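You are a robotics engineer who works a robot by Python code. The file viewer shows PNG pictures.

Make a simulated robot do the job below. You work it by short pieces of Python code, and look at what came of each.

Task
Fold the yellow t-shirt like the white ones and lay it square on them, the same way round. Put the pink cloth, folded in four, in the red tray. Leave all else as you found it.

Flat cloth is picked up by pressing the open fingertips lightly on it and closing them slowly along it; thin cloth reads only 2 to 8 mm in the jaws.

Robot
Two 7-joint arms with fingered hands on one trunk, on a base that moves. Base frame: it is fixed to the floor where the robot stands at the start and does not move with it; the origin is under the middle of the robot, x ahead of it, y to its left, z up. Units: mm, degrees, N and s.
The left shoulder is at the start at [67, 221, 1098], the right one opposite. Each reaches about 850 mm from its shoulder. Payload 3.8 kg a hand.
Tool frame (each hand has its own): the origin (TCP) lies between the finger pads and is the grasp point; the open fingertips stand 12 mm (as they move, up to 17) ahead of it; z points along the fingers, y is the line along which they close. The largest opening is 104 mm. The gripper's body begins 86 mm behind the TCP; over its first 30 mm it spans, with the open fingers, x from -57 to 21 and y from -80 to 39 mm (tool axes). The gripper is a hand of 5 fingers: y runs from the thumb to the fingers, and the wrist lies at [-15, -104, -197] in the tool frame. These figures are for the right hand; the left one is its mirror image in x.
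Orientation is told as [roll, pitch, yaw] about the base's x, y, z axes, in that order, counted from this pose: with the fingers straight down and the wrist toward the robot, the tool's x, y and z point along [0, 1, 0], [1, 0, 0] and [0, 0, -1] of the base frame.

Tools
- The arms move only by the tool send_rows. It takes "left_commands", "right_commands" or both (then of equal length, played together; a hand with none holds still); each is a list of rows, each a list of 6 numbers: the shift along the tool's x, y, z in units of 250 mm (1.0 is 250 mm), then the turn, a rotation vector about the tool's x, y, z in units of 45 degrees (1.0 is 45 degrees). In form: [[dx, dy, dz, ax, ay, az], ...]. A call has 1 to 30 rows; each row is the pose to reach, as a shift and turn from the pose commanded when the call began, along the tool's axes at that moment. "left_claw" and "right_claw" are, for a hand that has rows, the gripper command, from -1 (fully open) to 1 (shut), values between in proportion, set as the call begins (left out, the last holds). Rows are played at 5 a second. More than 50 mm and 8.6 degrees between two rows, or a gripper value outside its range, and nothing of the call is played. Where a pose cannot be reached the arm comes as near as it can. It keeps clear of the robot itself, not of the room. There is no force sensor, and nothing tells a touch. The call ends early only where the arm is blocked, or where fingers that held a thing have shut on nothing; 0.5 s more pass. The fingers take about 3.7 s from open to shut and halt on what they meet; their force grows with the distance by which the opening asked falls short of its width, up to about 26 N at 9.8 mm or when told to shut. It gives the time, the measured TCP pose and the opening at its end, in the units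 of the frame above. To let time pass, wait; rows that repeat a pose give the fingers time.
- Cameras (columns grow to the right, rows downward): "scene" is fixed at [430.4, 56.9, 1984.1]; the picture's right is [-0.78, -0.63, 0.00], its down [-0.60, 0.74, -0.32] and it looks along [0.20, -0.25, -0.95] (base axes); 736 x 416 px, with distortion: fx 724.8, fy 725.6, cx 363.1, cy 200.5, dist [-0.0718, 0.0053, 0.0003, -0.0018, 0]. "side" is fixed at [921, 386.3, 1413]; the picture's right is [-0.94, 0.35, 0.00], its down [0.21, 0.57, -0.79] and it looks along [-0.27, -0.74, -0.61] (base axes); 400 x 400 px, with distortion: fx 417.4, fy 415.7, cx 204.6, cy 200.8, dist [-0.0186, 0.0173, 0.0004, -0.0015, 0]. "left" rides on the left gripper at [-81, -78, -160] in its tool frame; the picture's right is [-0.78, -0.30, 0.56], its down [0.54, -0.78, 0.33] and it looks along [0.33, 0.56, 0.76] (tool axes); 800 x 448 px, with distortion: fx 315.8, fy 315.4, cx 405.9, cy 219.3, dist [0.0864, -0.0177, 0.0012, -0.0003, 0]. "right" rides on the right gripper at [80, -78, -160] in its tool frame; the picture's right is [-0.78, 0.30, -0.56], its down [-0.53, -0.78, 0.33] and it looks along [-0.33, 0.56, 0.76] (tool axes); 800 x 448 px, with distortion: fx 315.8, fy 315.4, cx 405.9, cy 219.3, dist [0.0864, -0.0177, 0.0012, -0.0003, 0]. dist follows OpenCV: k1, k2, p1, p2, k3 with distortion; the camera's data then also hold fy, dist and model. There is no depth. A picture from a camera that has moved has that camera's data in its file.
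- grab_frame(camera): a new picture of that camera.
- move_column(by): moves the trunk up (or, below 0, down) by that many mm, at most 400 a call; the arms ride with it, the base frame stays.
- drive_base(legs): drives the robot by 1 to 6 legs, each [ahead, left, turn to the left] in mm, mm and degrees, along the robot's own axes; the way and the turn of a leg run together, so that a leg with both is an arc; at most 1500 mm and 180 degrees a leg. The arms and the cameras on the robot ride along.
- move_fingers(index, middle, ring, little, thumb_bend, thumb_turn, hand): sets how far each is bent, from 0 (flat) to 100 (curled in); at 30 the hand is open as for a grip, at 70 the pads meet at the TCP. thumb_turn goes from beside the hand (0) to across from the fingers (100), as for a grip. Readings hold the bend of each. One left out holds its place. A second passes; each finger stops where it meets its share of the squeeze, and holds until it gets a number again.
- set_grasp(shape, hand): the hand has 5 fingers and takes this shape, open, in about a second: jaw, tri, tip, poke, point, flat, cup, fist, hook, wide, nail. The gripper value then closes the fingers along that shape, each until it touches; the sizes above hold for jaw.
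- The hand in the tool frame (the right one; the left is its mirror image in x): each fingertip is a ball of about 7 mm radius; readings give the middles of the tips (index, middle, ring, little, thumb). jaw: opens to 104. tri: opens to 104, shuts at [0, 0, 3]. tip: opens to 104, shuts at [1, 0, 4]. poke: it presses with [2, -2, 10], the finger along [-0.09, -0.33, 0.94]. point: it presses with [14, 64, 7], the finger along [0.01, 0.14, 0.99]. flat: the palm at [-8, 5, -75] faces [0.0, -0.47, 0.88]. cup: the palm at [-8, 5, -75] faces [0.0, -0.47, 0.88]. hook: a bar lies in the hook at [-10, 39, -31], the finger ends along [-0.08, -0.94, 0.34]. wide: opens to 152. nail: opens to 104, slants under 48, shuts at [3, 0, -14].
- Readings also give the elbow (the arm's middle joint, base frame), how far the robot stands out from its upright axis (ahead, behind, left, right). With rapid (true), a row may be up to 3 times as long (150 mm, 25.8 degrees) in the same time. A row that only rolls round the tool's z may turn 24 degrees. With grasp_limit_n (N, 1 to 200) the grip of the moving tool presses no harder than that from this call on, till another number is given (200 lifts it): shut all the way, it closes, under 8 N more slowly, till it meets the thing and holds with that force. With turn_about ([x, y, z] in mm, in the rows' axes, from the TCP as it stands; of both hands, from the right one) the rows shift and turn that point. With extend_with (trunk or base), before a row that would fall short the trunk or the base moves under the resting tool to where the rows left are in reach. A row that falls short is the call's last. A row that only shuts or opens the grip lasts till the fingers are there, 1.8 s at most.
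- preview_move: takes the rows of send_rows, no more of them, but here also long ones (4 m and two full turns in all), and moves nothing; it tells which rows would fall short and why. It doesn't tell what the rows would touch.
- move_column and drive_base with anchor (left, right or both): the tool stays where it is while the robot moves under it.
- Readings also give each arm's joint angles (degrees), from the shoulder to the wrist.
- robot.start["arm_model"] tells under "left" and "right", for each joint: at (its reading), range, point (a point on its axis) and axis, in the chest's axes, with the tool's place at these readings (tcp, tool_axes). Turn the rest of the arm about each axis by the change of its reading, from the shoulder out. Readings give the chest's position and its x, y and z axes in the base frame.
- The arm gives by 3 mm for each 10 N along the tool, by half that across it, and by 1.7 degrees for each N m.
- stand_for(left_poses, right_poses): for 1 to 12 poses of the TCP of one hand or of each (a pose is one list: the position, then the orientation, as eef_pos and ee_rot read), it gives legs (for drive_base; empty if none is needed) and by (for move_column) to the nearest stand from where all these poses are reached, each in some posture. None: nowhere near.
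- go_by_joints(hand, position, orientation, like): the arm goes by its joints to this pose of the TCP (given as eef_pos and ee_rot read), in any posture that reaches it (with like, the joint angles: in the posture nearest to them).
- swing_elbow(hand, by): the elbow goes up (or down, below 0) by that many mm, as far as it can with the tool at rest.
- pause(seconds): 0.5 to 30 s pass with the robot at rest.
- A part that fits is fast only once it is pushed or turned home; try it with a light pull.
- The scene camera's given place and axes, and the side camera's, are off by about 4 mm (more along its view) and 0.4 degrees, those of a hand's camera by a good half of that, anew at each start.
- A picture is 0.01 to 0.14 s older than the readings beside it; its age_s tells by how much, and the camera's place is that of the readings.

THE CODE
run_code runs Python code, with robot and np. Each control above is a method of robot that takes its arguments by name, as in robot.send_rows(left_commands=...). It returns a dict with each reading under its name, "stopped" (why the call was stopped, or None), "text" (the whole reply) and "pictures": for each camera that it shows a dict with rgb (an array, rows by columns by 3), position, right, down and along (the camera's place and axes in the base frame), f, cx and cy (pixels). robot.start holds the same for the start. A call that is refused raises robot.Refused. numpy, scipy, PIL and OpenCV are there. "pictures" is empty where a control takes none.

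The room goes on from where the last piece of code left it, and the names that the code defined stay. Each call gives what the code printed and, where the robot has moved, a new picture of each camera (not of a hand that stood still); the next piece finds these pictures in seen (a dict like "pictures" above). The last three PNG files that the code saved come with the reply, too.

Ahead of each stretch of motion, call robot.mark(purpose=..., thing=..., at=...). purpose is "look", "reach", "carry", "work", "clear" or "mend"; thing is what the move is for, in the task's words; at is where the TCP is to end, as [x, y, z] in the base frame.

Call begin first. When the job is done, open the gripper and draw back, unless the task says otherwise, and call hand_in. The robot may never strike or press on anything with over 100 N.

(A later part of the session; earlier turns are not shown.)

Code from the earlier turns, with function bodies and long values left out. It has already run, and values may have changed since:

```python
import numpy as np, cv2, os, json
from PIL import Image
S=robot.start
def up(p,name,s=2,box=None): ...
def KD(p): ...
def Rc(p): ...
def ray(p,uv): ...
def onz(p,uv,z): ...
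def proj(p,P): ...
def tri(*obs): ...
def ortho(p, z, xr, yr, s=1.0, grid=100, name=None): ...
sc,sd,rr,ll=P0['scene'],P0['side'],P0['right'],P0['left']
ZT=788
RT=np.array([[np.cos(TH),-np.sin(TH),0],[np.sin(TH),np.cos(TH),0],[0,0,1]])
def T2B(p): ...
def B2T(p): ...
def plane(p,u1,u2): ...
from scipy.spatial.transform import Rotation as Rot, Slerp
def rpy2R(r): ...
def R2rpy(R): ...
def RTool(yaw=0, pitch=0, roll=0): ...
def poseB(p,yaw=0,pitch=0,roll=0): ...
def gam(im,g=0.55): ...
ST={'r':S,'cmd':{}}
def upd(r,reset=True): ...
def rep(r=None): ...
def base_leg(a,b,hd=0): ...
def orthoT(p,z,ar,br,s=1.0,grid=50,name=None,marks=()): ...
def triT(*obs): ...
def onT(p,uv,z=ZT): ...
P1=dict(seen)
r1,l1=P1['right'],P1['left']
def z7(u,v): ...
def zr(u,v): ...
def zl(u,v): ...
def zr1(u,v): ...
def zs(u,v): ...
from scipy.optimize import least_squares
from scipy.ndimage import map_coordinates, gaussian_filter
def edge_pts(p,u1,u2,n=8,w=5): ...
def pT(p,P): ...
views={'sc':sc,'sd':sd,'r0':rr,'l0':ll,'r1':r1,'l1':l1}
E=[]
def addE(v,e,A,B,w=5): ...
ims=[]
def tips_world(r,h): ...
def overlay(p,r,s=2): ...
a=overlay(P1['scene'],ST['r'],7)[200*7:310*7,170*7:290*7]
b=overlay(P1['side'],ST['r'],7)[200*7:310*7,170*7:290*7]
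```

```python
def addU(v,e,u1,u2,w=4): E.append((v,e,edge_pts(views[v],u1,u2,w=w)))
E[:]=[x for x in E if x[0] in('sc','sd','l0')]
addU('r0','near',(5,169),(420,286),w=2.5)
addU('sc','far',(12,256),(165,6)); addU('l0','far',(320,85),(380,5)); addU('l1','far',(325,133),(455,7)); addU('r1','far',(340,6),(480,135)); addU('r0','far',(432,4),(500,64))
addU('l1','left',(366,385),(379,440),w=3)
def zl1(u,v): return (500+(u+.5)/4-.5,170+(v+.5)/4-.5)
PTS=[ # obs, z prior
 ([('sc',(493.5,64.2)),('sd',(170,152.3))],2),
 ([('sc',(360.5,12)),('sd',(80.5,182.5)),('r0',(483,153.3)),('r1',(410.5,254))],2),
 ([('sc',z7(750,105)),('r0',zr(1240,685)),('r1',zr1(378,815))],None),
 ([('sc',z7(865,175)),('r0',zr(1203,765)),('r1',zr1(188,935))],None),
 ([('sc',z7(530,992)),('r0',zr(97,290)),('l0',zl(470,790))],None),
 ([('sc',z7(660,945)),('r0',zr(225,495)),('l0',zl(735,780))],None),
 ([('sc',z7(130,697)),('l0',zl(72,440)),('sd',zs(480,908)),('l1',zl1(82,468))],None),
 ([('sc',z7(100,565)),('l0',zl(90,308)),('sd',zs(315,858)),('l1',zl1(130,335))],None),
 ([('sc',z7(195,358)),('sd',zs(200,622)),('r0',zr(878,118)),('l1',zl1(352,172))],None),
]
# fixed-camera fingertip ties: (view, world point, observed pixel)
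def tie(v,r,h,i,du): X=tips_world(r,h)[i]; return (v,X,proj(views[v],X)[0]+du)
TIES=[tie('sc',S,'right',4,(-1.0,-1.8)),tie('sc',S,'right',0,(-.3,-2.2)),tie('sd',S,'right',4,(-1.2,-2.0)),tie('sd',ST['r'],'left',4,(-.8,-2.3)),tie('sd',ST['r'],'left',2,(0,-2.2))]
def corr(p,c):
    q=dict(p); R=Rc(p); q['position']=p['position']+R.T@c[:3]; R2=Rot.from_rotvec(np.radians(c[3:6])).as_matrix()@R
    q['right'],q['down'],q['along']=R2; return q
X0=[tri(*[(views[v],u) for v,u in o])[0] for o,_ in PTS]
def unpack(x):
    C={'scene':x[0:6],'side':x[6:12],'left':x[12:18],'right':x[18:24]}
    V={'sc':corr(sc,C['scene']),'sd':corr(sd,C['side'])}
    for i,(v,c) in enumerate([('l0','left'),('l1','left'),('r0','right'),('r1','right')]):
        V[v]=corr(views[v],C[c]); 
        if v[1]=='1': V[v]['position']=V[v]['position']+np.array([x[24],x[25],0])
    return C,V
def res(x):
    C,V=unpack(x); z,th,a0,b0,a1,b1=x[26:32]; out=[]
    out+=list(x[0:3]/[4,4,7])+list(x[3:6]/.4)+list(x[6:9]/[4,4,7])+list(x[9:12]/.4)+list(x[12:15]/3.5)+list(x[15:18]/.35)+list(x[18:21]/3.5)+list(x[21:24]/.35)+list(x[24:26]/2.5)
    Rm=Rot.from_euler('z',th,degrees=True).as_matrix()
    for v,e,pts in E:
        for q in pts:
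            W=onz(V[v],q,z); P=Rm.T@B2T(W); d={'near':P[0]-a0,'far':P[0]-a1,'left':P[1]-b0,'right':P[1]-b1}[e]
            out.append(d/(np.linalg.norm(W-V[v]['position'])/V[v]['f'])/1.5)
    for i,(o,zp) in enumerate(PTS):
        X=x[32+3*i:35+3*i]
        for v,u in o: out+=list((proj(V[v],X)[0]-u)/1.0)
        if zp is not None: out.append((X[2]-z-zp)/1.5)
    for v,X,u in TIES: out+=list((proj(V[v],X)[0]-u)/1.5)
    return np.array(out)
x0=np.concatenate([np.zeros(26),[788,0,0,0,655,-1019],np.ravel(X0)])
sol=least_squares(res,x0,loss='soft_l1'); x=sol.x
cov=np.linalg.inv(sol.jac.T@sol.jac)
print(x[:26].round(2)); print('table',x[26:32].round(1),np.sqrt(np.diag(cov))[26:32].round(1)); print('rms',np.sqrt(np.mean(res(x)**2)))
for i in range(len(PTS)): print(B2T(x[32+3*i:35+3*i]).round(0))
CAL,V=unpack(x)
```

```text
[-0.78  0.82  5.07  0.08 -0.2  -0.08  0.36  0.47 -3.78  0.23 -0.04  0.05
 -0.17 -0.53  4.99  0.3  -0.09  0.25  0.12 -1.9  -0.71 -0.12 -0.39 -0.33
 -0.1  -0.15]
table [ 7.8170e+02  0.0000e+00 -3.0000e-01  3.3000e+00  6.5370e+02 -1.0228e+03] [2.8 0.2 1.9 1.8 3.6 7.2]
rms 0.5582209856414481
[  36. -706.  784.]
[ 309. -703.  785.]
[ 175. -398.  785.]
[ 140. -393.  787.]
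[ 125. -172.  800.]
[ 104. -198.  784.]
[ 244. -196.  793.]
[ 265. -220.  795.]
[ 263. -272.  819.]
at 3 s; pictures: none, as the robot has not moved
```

```python
ZT=782.5
def cam(n,src=None): return corr((src or seen)[n],CAL[n])
def onT(p,uv,z=None): return B2T(onz(p,uv,ZT if z is None else z)).round(0)
from scipy.interpolate import PchipInterpolator
def curT(h):
    p,R=ST['cmd'][h]; e=R2rpy(RT.T@R); return np.concatenate([B2T(p),e[::-1]])   # a,b,z,yaw,pitch,roll
def full(h,w,prev):
    w=list(w); return np.array([prev[i] if (i>=len(w) or w[i] is None) else w[i] for i in range(6)],float)
def plan(L=None,R=None,v=40,w=7.0,ease=True,n=None):
    W={}
    for h,x in (('left',L),('right',R)):
        if x is not None:
            pts=[curT(h)]
            for q in x: pts.append(full(h,q,pts[-1]))
            W[h]=np.array(pts)
    m=len(next(iter(W.values()))); vs=v if hasattr(v,'__len__') else [v]*(m-1)
    seg=np.array([max(max(np.linalg.norm(P[i+1,:3]-P[i,:3])/vs[i],np.linalg.norm(P[i+1,3:]-P[i,3:])/w) for P in W.values()) for i in range(m-1)])+1e-3
    s=np.concatenate([[0],np.cumsum(seg)])
    N=n or int(np.ceil(s[-1]+(1 if ease else 0)))
    while True:
        t=np.arange(1,N+1)/N
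        if ease and N>2:
            vv=np.ones(N); vv[0]=.6; vv[-1]=.45; t=np.cumsum(vv)/vv.sum()
        out={h:PchipInterpolator(s,P,axis=0)(t*s[-1]) if m>2 else P[0]+(P[1]-P[0])*t[:,None] for h,P in W.items()}
        lim=(149,25) if max(vs)>50 else (49.5,8.4)
        ok=True
        for h,Q in out.items():
            Q2=np.vstack([W[h][:1],Q]); 
            if np.linalg.norm(np.diff(Q2[:,:3],axis=0),axis=1).max()>lim[0] or np.linalg.norm(np.diff(Q2[:,3:],axis=0),axis=1).max()>lim[1]: ok=False
        if ok: return out
        N+=1
def torows(h,Q):
    p0,Rr=ST['cmd'][h]; rows=[]
    for q in Q:
        rows.append(list(map(float,Rr.T@(T2B(q[:3])-p0)/250))+list(map(float,Rot.from_matrix(Rr.T@RTool(*q[3:6])).as_rotvec(degrees=True)/45)))
    return rows
def g2c(g): return float(np.clip(1-2*g/104.,-1,1))
def play(Qs,gl=None,gr=None,**kw):
    N=len(next(iter(Qs.values()))); k=int(np.ceil(N/30)); idx=np.array_split(np.arange(N),k)
    for ii in idx:
        a=dict(kw)
        for h,Q in Qs.items():
            a[h+'_commands']=torows(h,Q[ii]); g=gl if h=='left' else gr
            if g is not None: a[h+'_claw']=g2c(g)
        r=robot.send_rows(**a); upd(r,False); bad=False
        for h,Q in Qs.items():
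            q=Q[ii[-1]]; ST['cmd'][h]=(T2B(q[:3]),RTool(*q[3:6]))
            err=B2T(r[h+'_eef_pos'])-q[:3]
            if np.linalg.norm(err)>12: bad=True; print('OFF',h,err.round(1))
        if r['stopped'] or bad:
            print('STOP',r['stopped']); print(r['text'][-900:]); upd(r); return False
    return True
def go(L=None,R=None,gl=None,gr=None,v=40,w=7.0,n=None,**kw):
    return play(plan(L,R,v,w,n=n),gl,gr,**kw)
def pv(L=None,R=None,v=45):
    Qs=plan(L,R,v); a={}
    for h,Q in Qs.items():
        if len(Q)>30: Q=Q[np.linspace(0,len(Q)-1,30).astype(int)]
        a[h+'_commands']=torows(h,Q)
    r=robot.preview_move(**a); print(r['text'] if isinstance(r,dict) else r)
def mark(p,t,at): robot.mark(purpose=p,thing=t,at=list(map(float,T2B(at[:3]))))
L=[[128,-188,872,-30,0,0]]; R=[[158,-387,872,5,0,0]]
pv(L,R)
pv([[128,-188,795,-30,0,0],[128,-120,1000,-10],[150,-20,1230,0]],[[158,-387,795,5,0,0],[150,-400,1000,0],[150,-450,1230,0]])
```

```text
every row is in reach
left fingertips at the last pose, as now bent (base frame): [[674.0, -114.0, 870.0], [680.0, -98.0, 869.0], [685.0, -82.0, 873.0], [686.0, -66.0, 892.0], [563.0, -76.0, 871.0]]
right fingertips at the last pose, as now bent (base frame): [[750.0, -253.0, 870.0], [757.0, -269.0, 869.0], [762.0, -285.0, 873.0], [765.0, -300.0, 892.0], [641.0, -297.0, 871.0]]
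every row is in reach
left fingertips at the last pose, as now bent (base frame): [[658.0, 85.0, 1227.0], [655.0, 102.0, 1226.0], [652.0, 118.0, 1230.0], [645.0, 132.0, 1249.0], [543.0, 62.0, 1228.0]]
right fingertips at the last pose, as now bent (base frame): [[759.0, -321.0, 1228.0], [764.0, -337.0, 1227.0], [768.0, -354.0, 1231.0], [770.0, -369.0, 1250.0], [647.0, -355.0, 1229.0]]
at 3 s; pictures: scene, side
```

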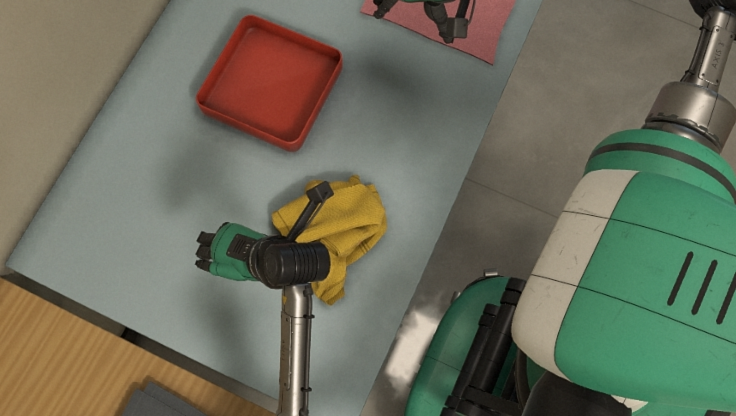

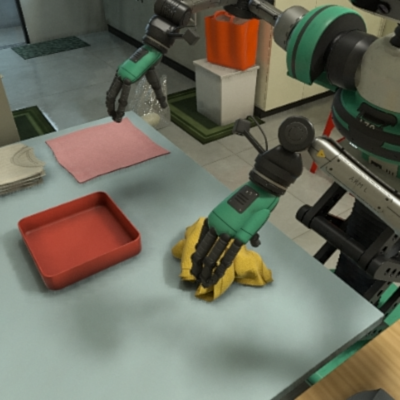

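```python
mark('reach','yellow t-shirt',[128,-188,796])
go(L,R,gl=60,gr=72); rep(); print(ST['r']['left_fingertips'],ST['r']['right_fingertips'])
def foot(h,n,zs=(None,),src=None,s=2,name=None,box=None,pose=None):
    # draw where the fingertips would stand at TCP height zs
    p=cam(n,src); r=ST['r']; im=cv2.resize(p['rgb'].copy(),None,fx=s,fy=s,interpolation=cv2.INTER_CUBIC)
    for hh in ([h] if isinstance(h,str) else h):
        T=tips_world(r,hh)
        for z in zs:
            for X in np.vstack([T[[0,1,2,4]]]):
                X=X.copy()
                if z is not None: X[2]+=z-r[hh+'_eef_pos'][2]
                q=proj(p,X)[0]; rad=7*p['f']/np.linalg.norm(X-p['position'])
                if q[0]>-1000: cv2.circle(im,(int((q[0]+.5)*s),int((q[1]+.5)*s)),int(rad*s),(255,0,255),1)
    if box: im=im[box[1]*s:box[3]*s,box[0]*s:box[2]*s]
    if name: Image.fromarray(im).save(name)
    return im
foot('left','left',(799,),s=3,name='a.png',box=(330,100,750,448)); foot('right','right',(799,),s=3,name='b.png',box=(80,100,500,448))
```

```text
t 4.7 stopped None base T [-315. -235.] 0.0 chest [-283. -237. 1105.] trunk [-181.0, 275.0]
  left [ 127.1 -187.5  872.1] ypr [-30.    0.1   0.1] gap 61.2 elbow [-60. 173. 968.] q [62, 45, -57, 132, 46, -83, 43]
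  right [ 157.7 -385.8  872.9] ypr [4.7 0.  0.1] gap 73.7 elbow [ -82. -659. 1238.] q [-31, 134, 35, 133, 58, -49, 90]
[[-6.7, 37.3, 3.9], [10.7, 37.4, 3.7], [27.3, 37.2, 0.3], [41.4, 39.5, -13.2], [0.0, -38.6, 2.9]] [[5.6, 43.2, 4.0], [-10.8, 42.9, 3.8], [-27.3, 43.0, -0.4], [-42.9, 44.1, -12.8], [0.1, -44.7, 2.6]]
at 5 s; pictures: scene, right, left, side, a.png, b.png
```

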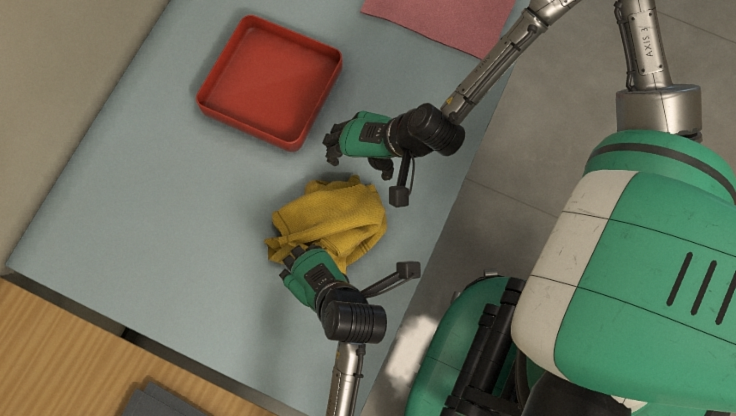

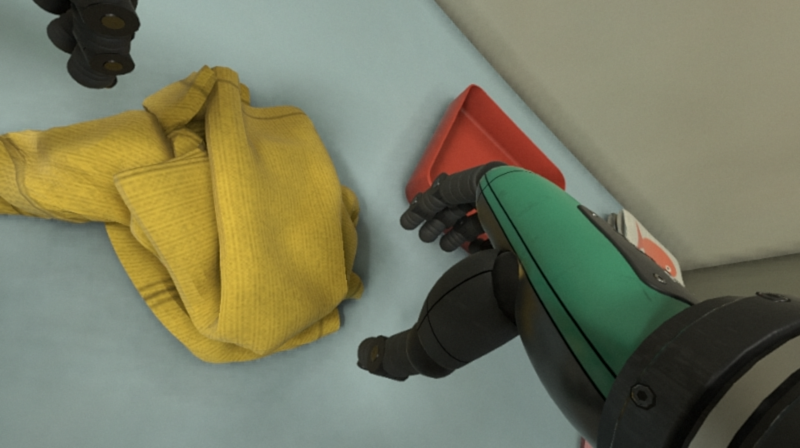

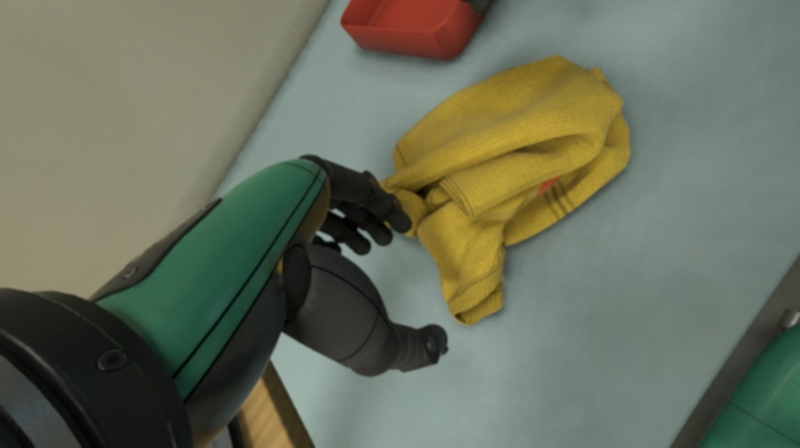

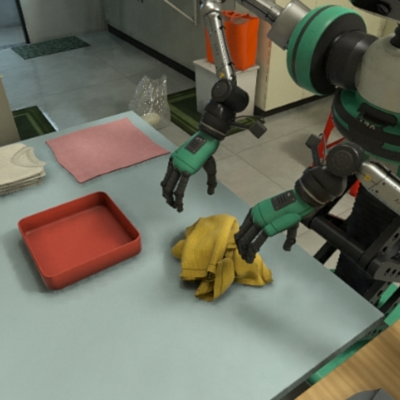

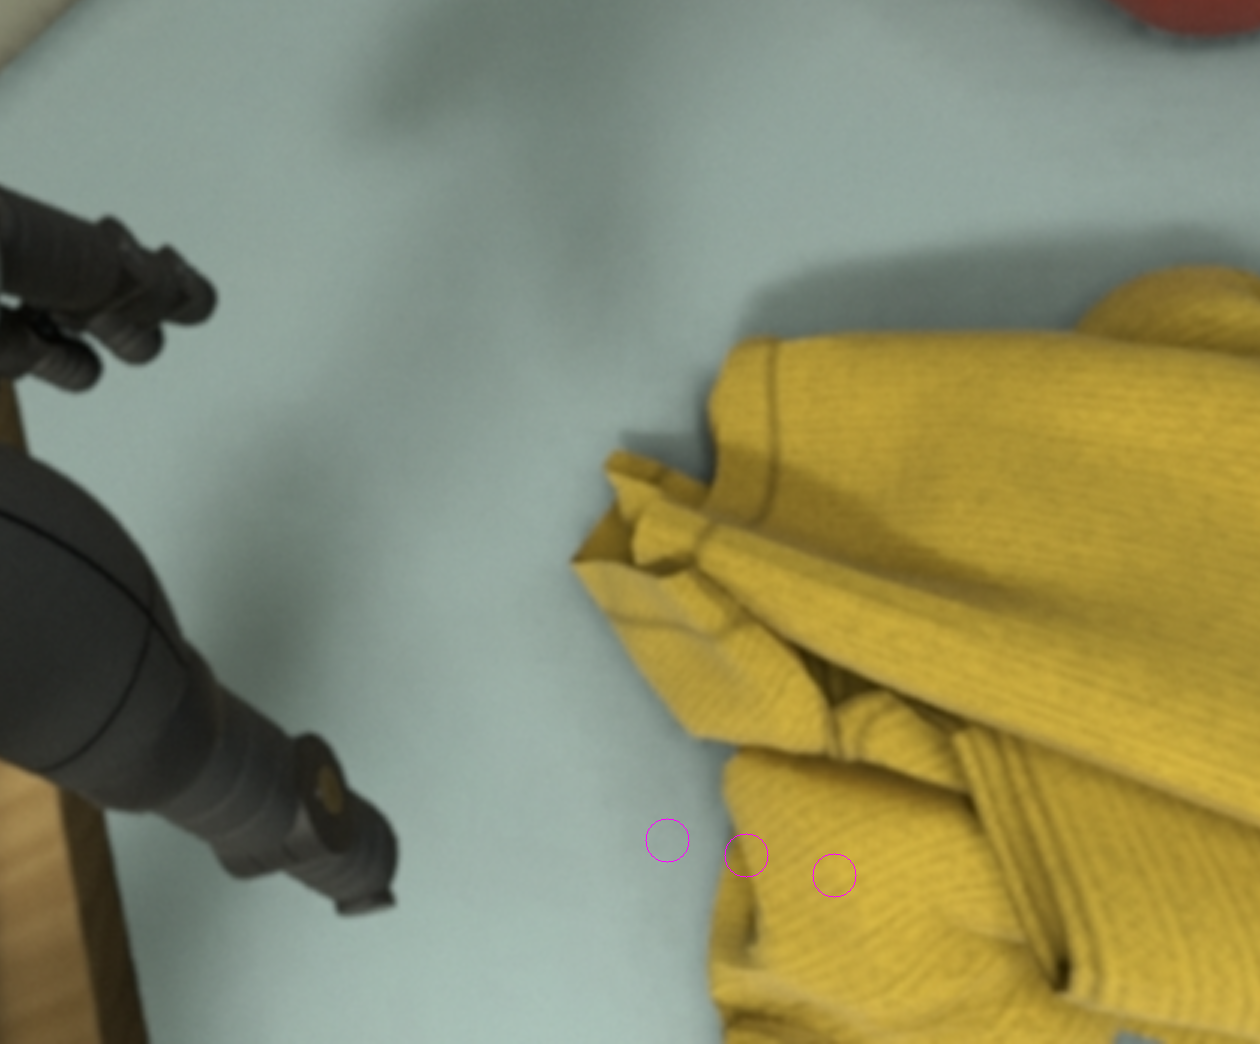

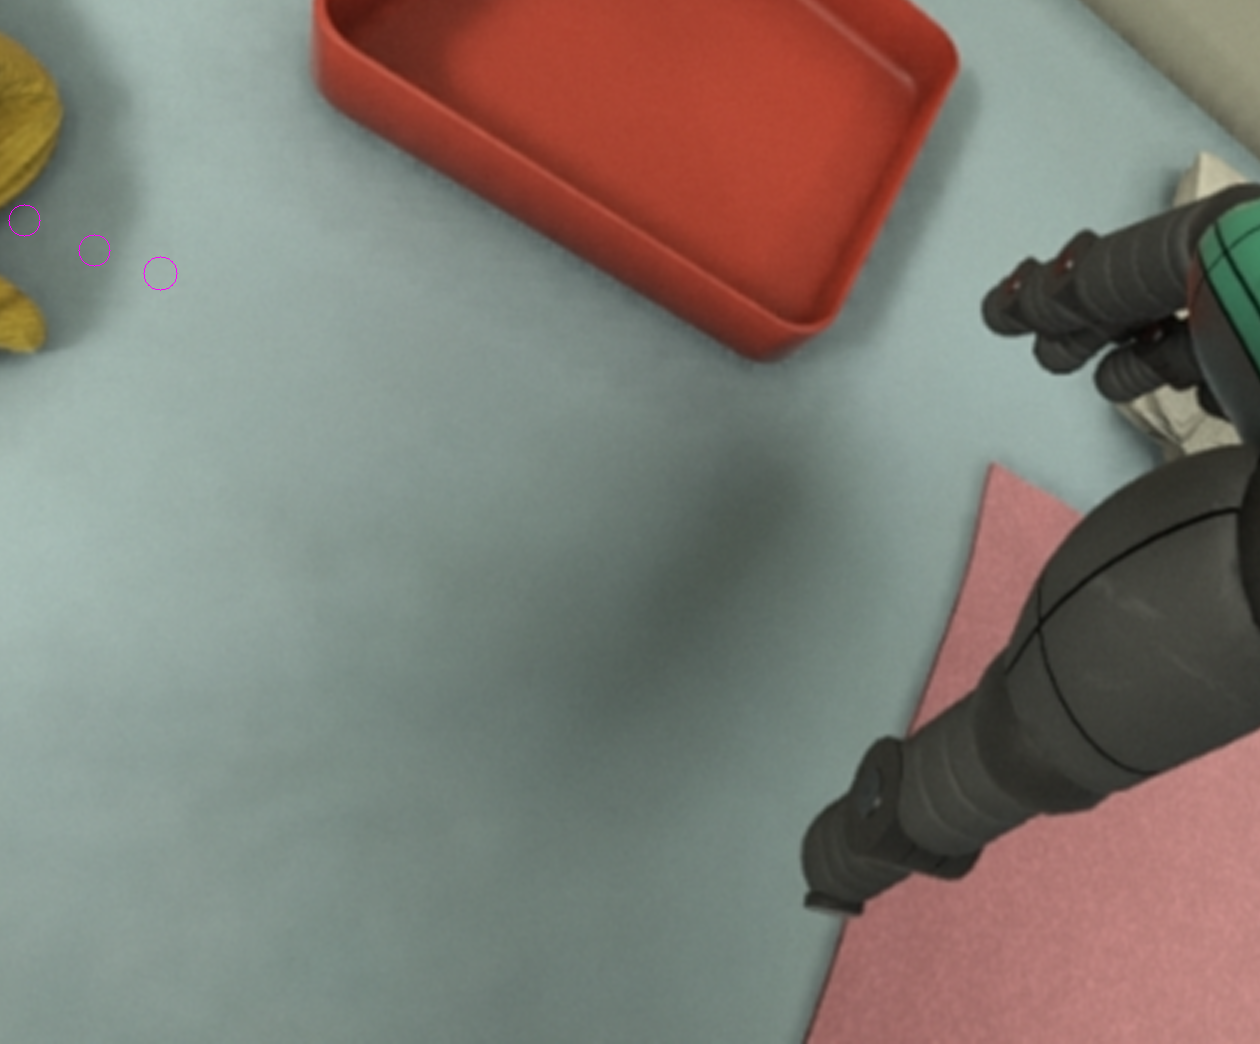

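```python
print(ST['r']['pictures'].keys())
foot('left','left',(796,),s=3,name='a.png',box=(330,30,700,400)); foot('right','right',(796,),s=3,name='b.png',box=(80,50,500,420))
P2=dict(seen)
```

```text
dict_keys([])
at 5 s; pictures: a.png, b.png
```

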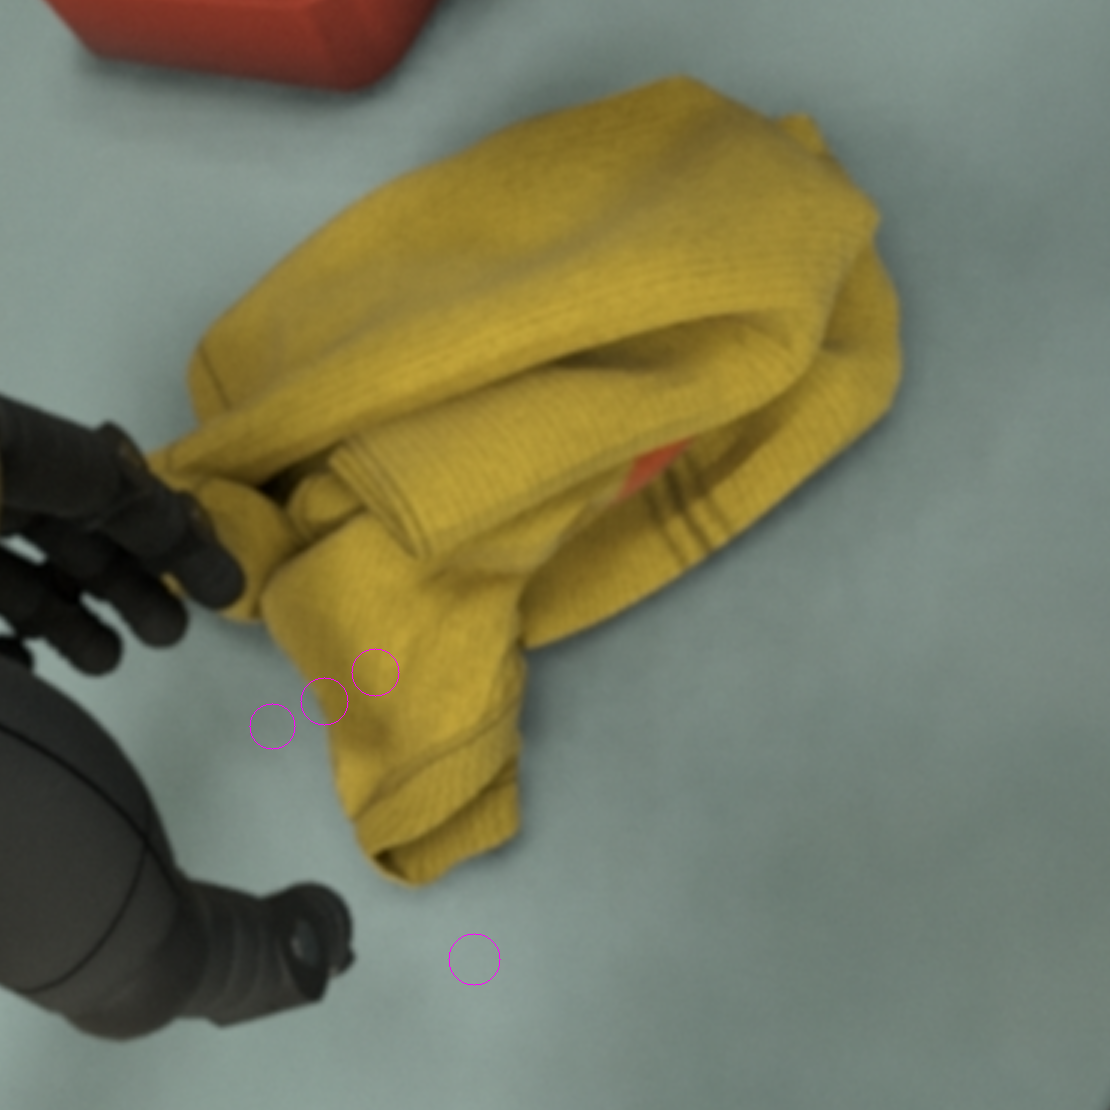

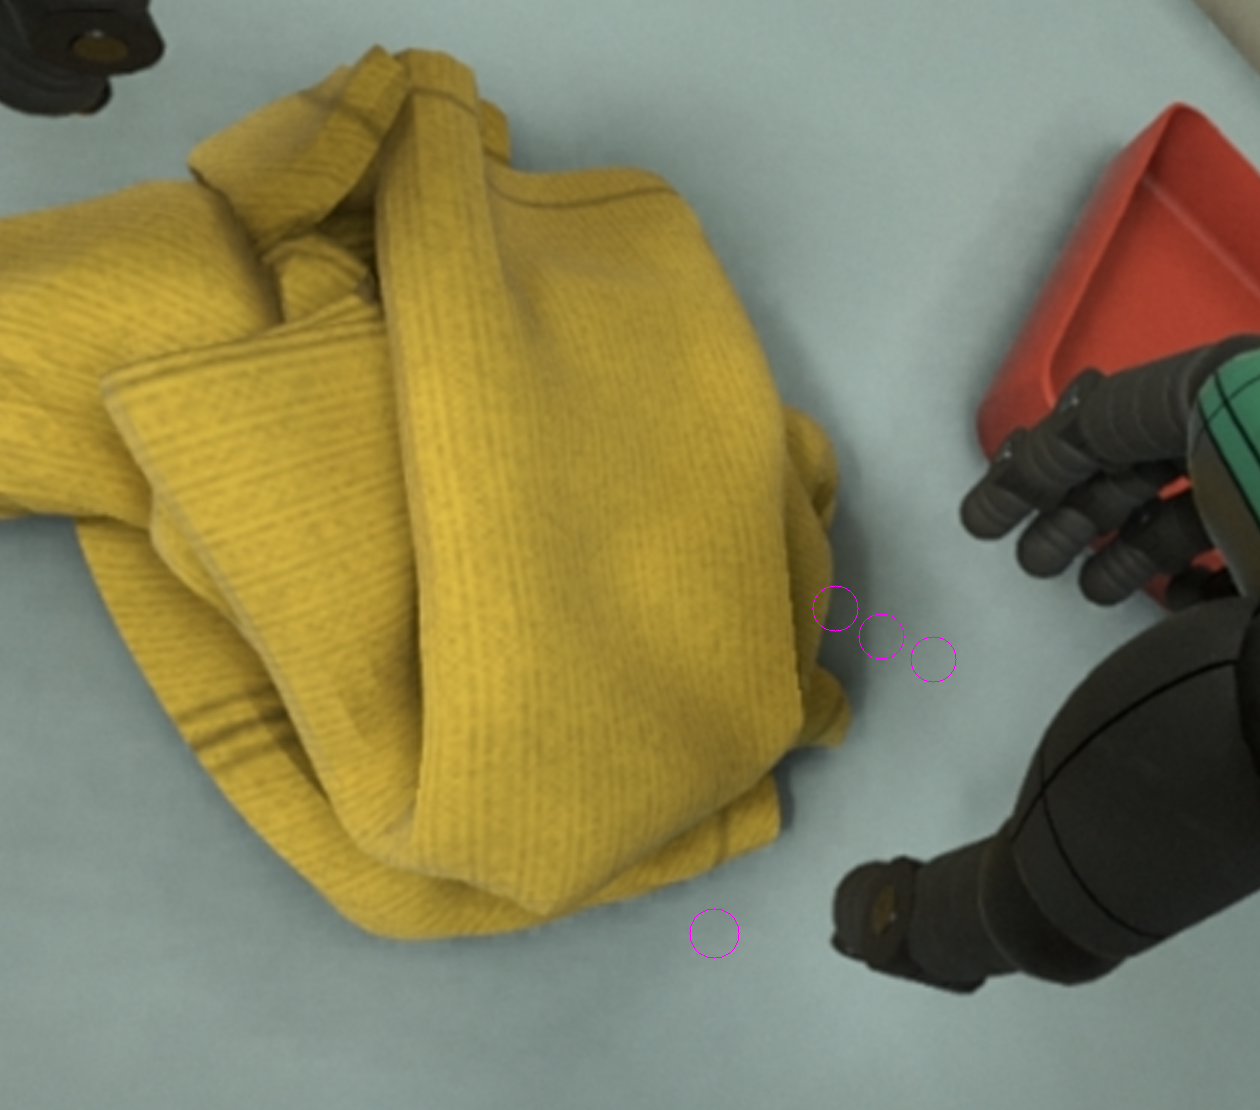

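```python
go([[131,-194,815],[132,-195,794]],[[155,-383,815],[155,-382,794]],v=[30,12]); rep(); print(ST['r']['left_fingertips'],ST['r']['right_fingertips'])
```

```text
t 6.0 stopped None base T [-315. -235.] 0.0 chest [-284. -237. 1107.] trunk [-181.0, 275.0]
  left [ 131.5 -194.6  797.2] ypr [-30.   -0.4   0. ] gap 60.4 elbow [-80. 170. 943.] q [55, 45, -63, 127, 34, -73, 43]
  right [ 154.4 -381.5  794.1] ypr [4.7 0.  0. ] gap 73.7 elbow [ -44. -654. 1185.] q [-49, 135, 38, 129, 40, -51, 100]
[[-6.7, 37.3, 3.9], [10.7, 37.4, 3.7], [27.3, 37.2, 0.3], [41.4, 39.5, -13.2], [0.0, -38.6, 2.9]] [[5.6, 43.2, 4.0], [-10.8, 42.9, 3.8], [-27.3, 43.0, -0.4], [-42.9, 44.1, -12.8], [0.1, -44.7, 2.6]]
at 6 s; pictures: scene, right, left, side
```

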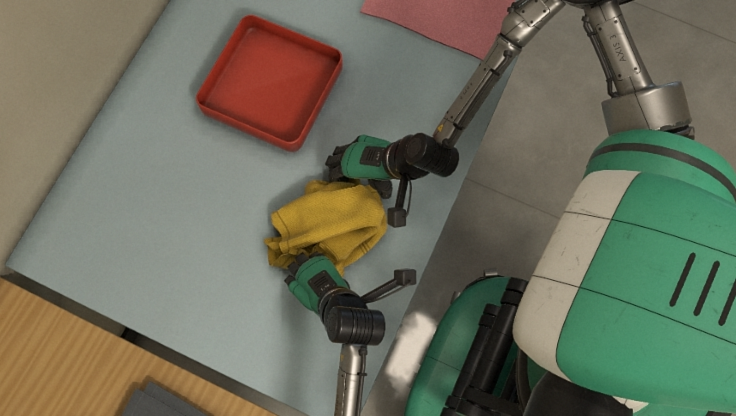

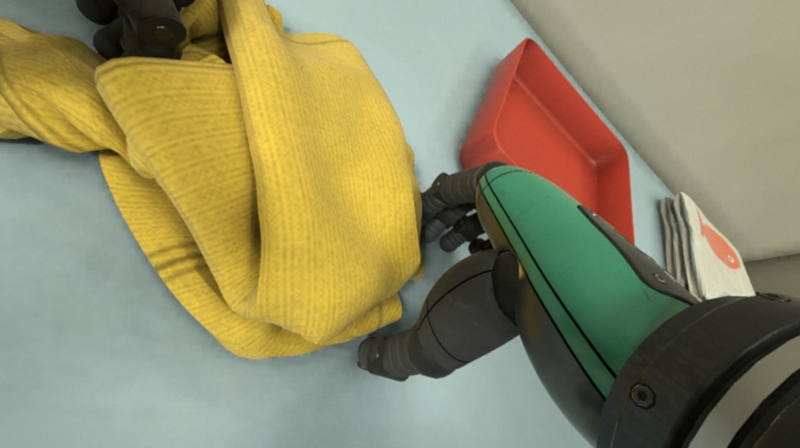

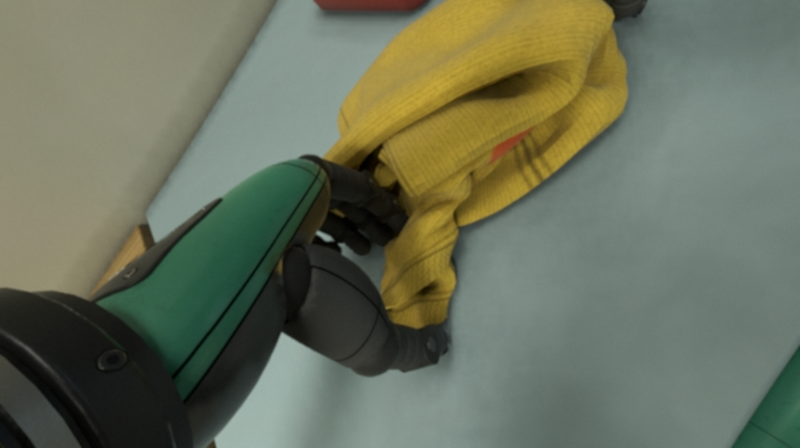

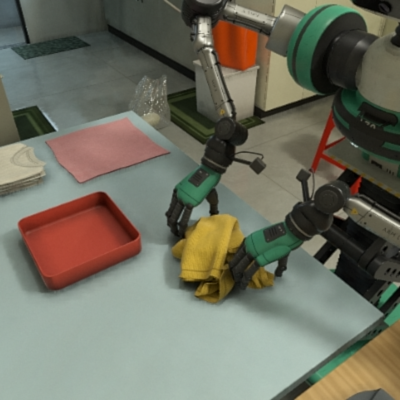

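```python
def hold(n,hs=('left','right'),gl=None,gr=None,**kw):
    return play({h:np.tile(curT(h),(n,1)) for h in hs},gl,gr,**kw)
Q=plan([[132,-195,795]],[[155,-381,790.5]],n=2)
Q={h:np.vstack([q,np.tile(q[-1],(13,1))]) for h,q in Q.items()}
play(Q,gl=0,gr=0); rep(); print(ST['r']['left_fingertips'],ST['r']['right_fingertips'],ST['r']['left_bend'],ST['r']['right_bend'])
```

```text
t 11.2 stopped None base T [-315. -235.] 0.0 chest [-284. -237. 1106.] trunk [-181.0, 275.0]
  left [ 132.1 -194.4  798. ] ypr [-29.9  -0.2   0.1] gap 0.0 elbow [-79. 170. 943.] q [55, 44, -63, 127, 35, -74, 43]
  right [ 153.9 -380.4  791.6] ypr [4.7 0.  0.1] gap 0.0 elbow [ -42. -652. 1184.] q [-50, 135, 38, 129, 40, -51, 101]
[[-7.7, 7.8, 4.9], [5.7, 5.1, 4.8], [27.3, 0.3, 0.7], [42.9, 1.2, -12.0], [-2.9, -10.6, 3.8]] [[5.2, 3.6, 4.1], [-9.9, 0.3, 4.1], [-26.8, 0.6, 0.5], [-43.0, 41.3, -11.5], [-0.1, -10.9, 3.8]] [68.0, 70.0, 72.0, 72.0, 70.0, 100.0] [70.0, 71.0, 72.0, 45.0, 70.0, 100.0]
at 11 s; pictures: scene, right, left, side
```

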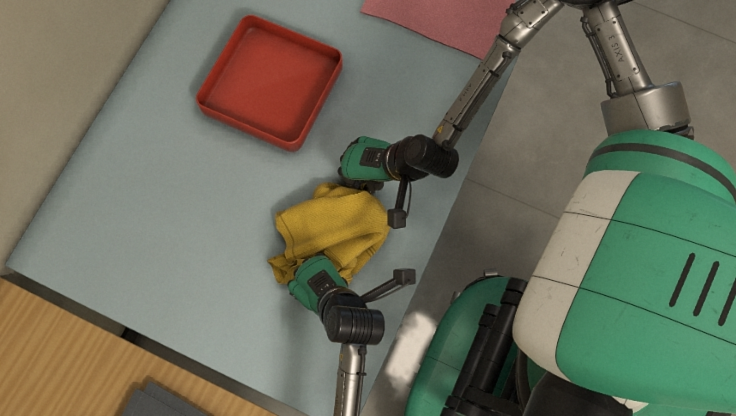

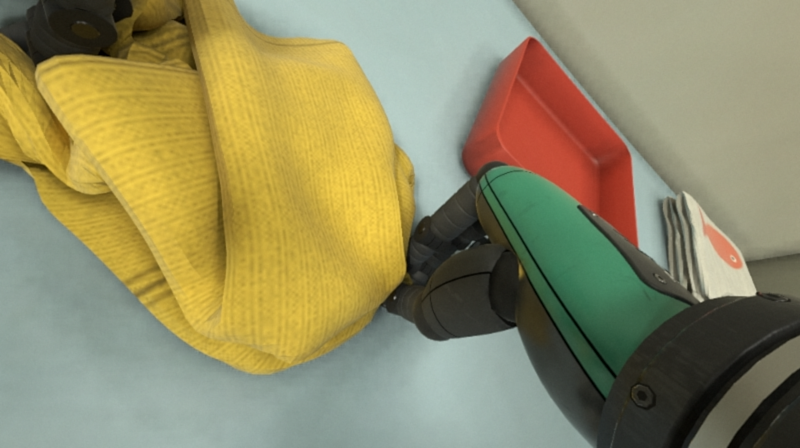

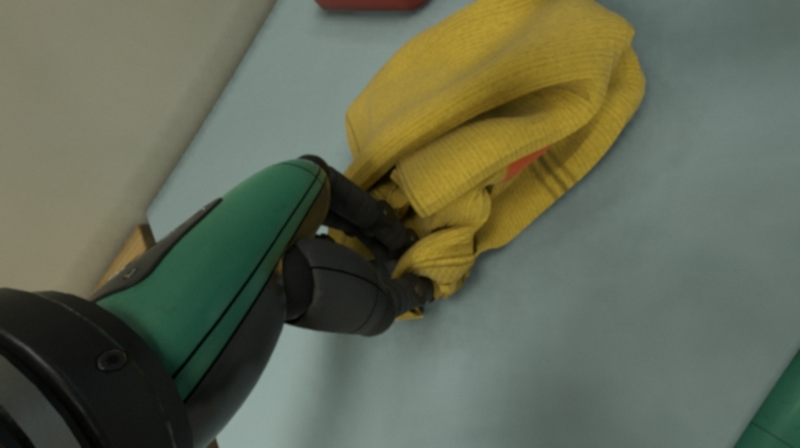

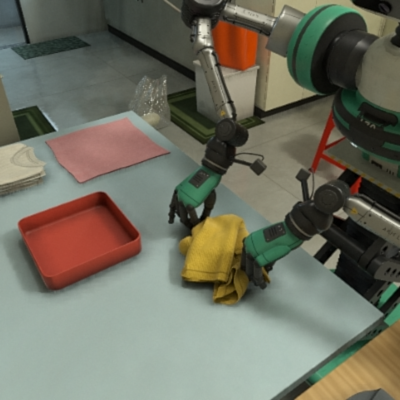

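```python
mark('work','yellow t-shirt',[150,-140,980])
go([[133,-190,830],[150,-140,980,-15]],[[155,-385,826],[155,-410,980,5]],v=[20,40]); rep(); print(ST['r']['left_fingertips'],ST['r']['right_fingertips'],ST['r']['left_bend'],ST['r']['right_bend'])
```

```text
t 13.4 stopped None base T [-315. -235.] 0.0 chest [-283. -237. 1106.] trunk [-181.0, 275.0]
  left [ 148.8 -139.7  980.5] ypr [-15.1  -0.2   0. ] gap 0.0 elbow [ -37.  173. 1013.] q [74, 44, -46, 130, 56, -99, 51]
  right [ 154.2 -409.   980.7] ypr [4.8 0.  0.2] gap 0.0 elbow [-142. -692. 1242.] q [-17, 123, 40, 132, 82, -57, 68]
[[-7.0, 8.7, 5.1], [5.7, 5.1, 4.8], [27.3, 0.3, 0.7], [42.9, 1.2, -12.0], [-2.0, -10.0, 4.4]] [[5.5, 3.4, 3.7], [-9.9, 0.3, 4.1], [-26.8, 0.6, 0.5], [-42.3, 38.0, -12.3], [-0.1, -10.1, 3.7]] [68.0, 70.0, 72.0, 72.0, 70.0, 100.0] [70.0, 71.0, 72.0, 48.0, 70.0, 100.0]
at 13 s; pictures: scene, right, left, side
```

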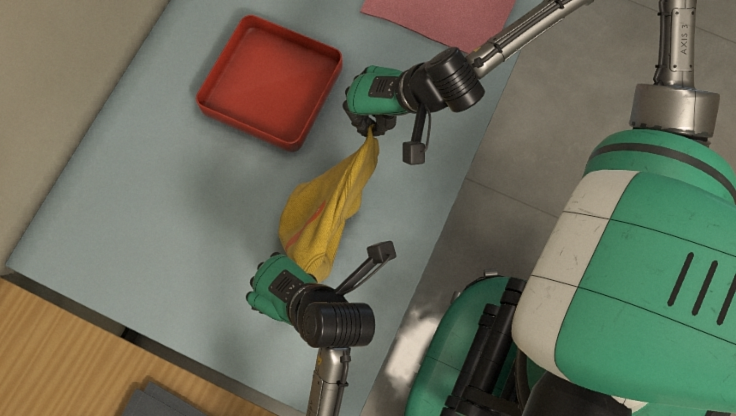

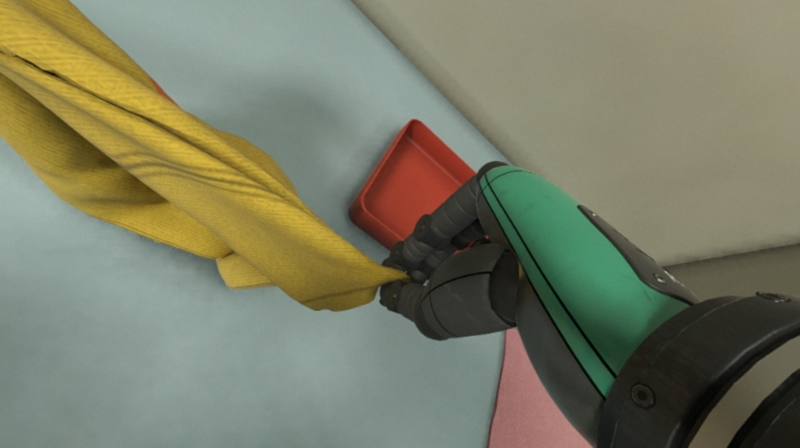

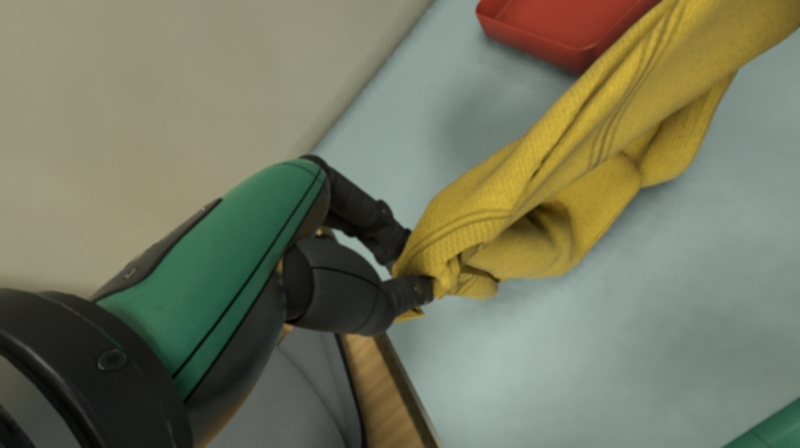

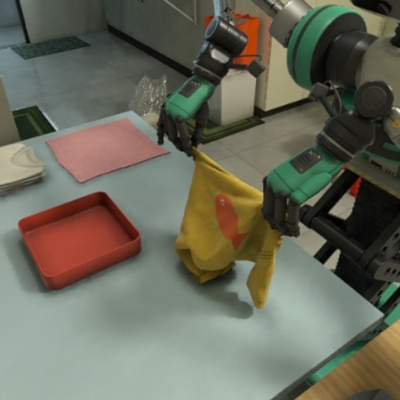

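```python
P3=dict(seen)
up(seen['side'],'a.png',6,(140,110,330,330))
up(seen['left'],'b.png',3,(370,0,800,340))
up(seen['right'],'c.png',3,(0,0,430,340))
```

```text
at 13 s; pictures: a.png, b.png, c.png
```

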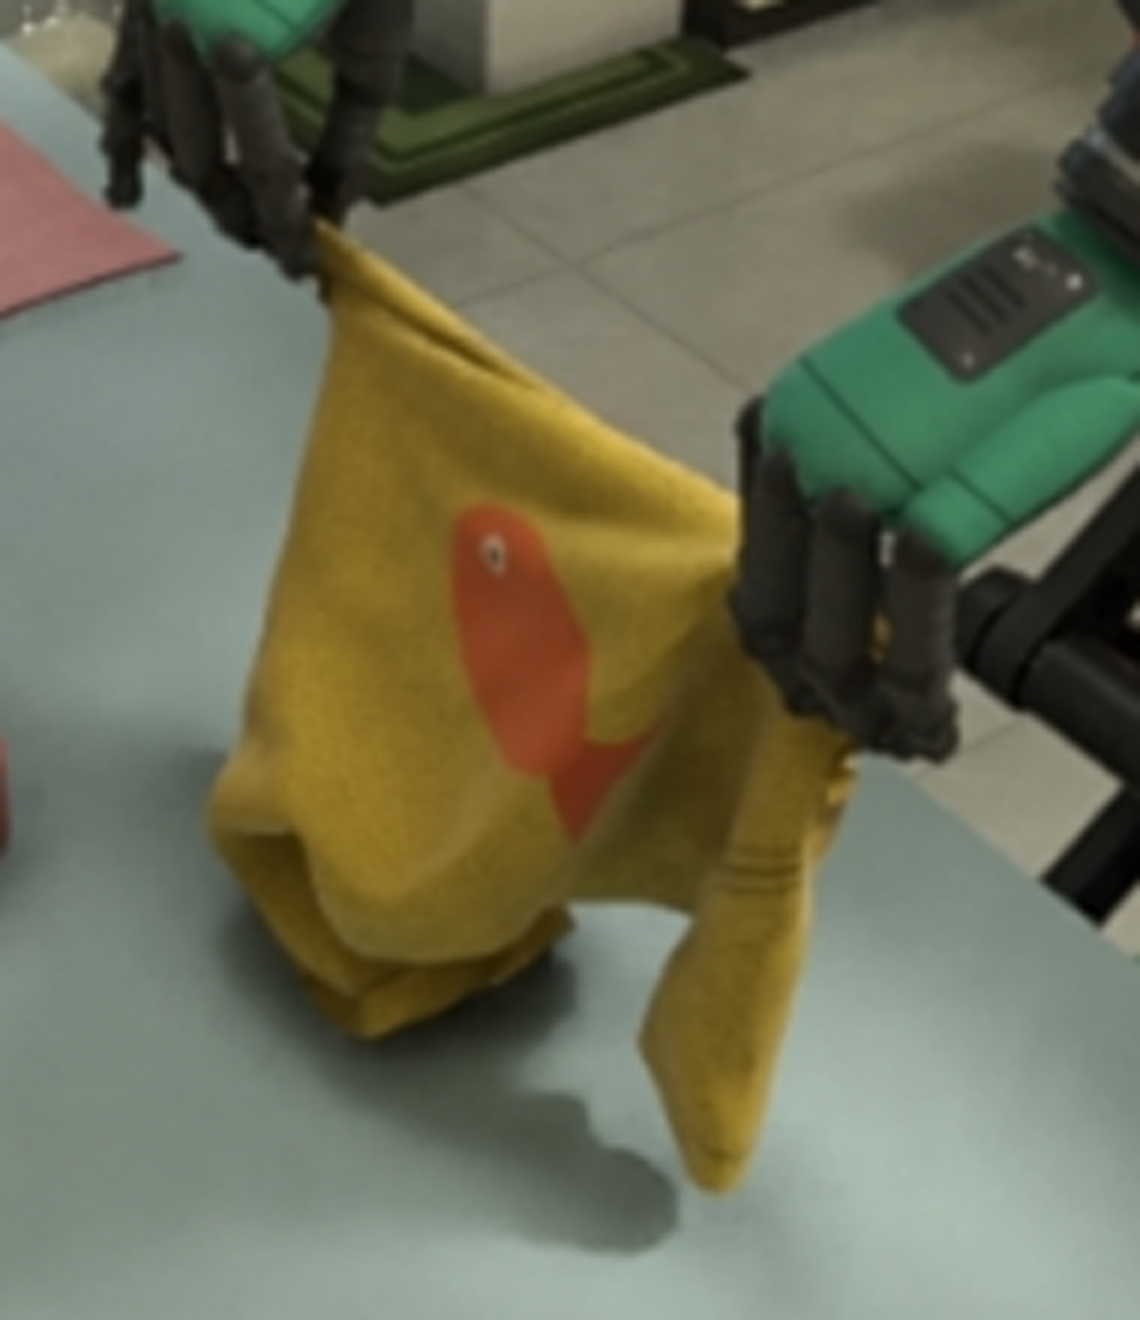

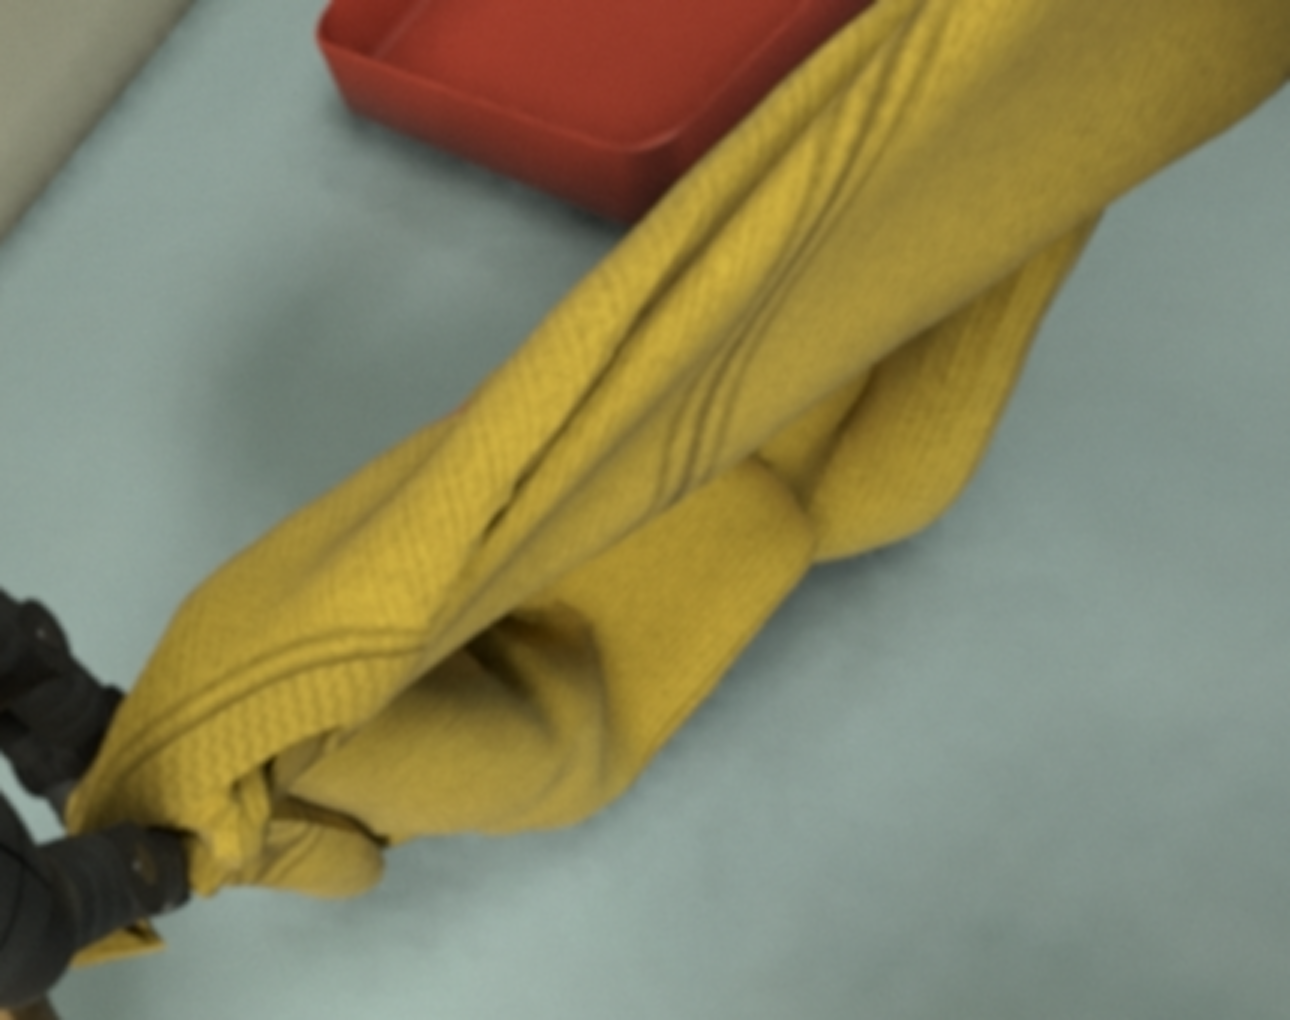

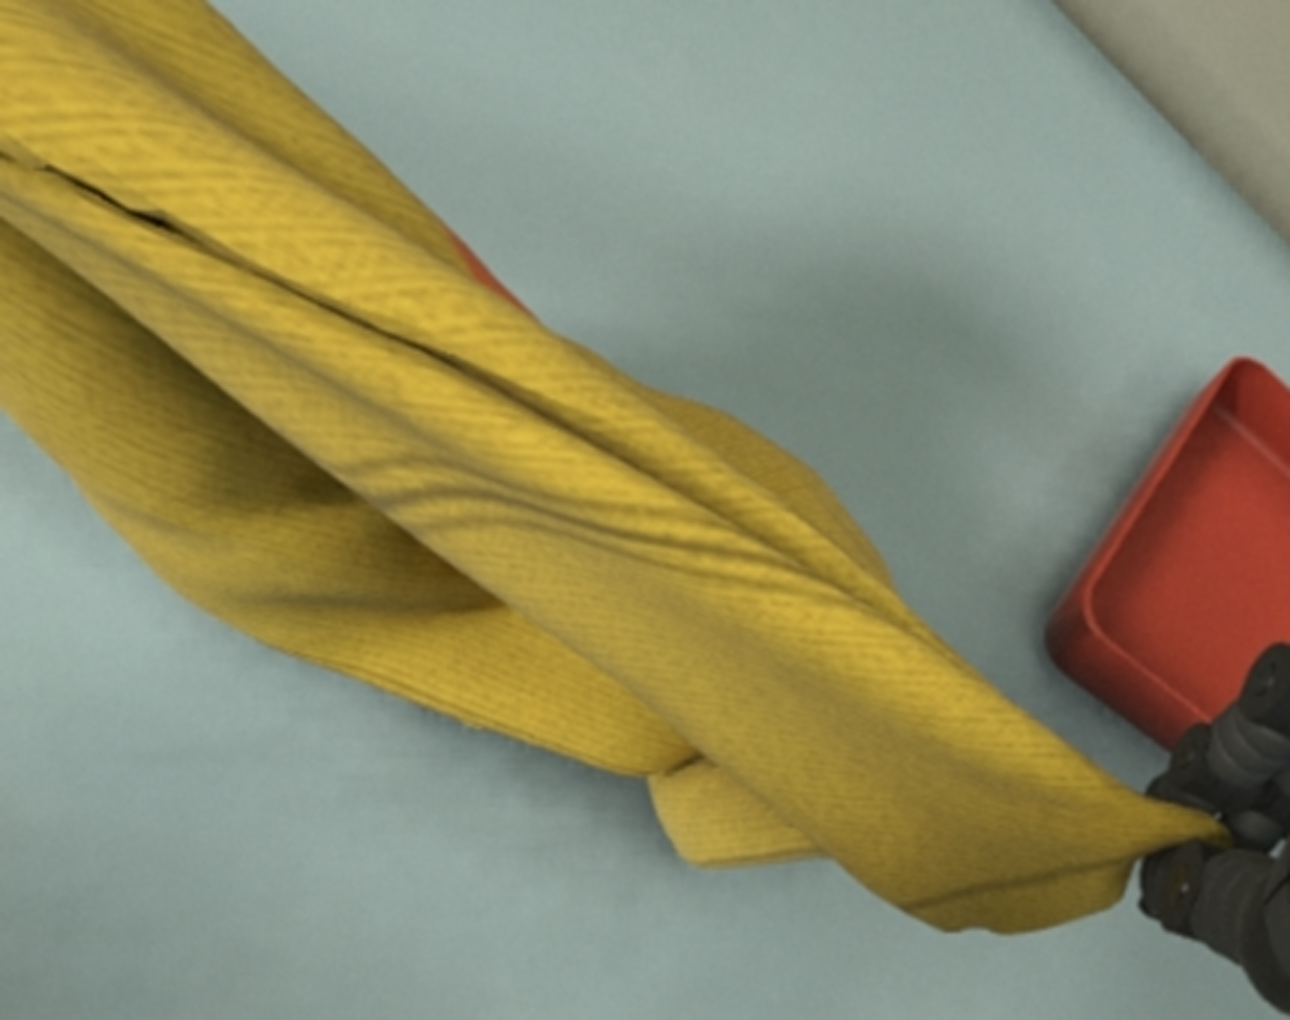

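```python
L=[[120,-135,1230,-15]];R=[[120,-400,1230,5]]
pv(L,R)
mark('work','yellow t-shirt',L[0])
go(L,R,v=40); rep()
```

```text
every row is in reach
left fingertips at the last pose, as now bent (base frame): [[607.0, -49.0, 1226.0], [604.0, -36.0, 1226.0], [599.0, -15.0, 1231.0], [601.0, 1.0, 1243.0], [589.0, -44.0, 1227.0]]
right fingertips at the last pose, as now bent (base frame): [[664.0, -293.0, 1227.0], [667.0, -309.0, 1227.0], [672.0, -325.0, 1230.0], [713.0, -327.0, 1243.0], [654.0, -303.0, 1228.0]]
t 18.5 stopped None base T [-315. -235.] 0.0 chest [-283. -237. 1106.] trunk [-181.0, 275.0]
  left [ 119.1 -133.9 1230.3] ypr [-15.2   0.    0. ] gap 0.0 elbow [ -47.  159. 1226.] q [131, 42, -64, 104, 95, -104, 50]
  right [ 119.4 -398.6 1230.5] ypr [4.9 0.  0.1] gap 0.0 elbow [-180. -657. 1305.] q [-2, 132, 60, 106, 117, -82, 46]
at 19 s; pictures: scene, right, left, side
```

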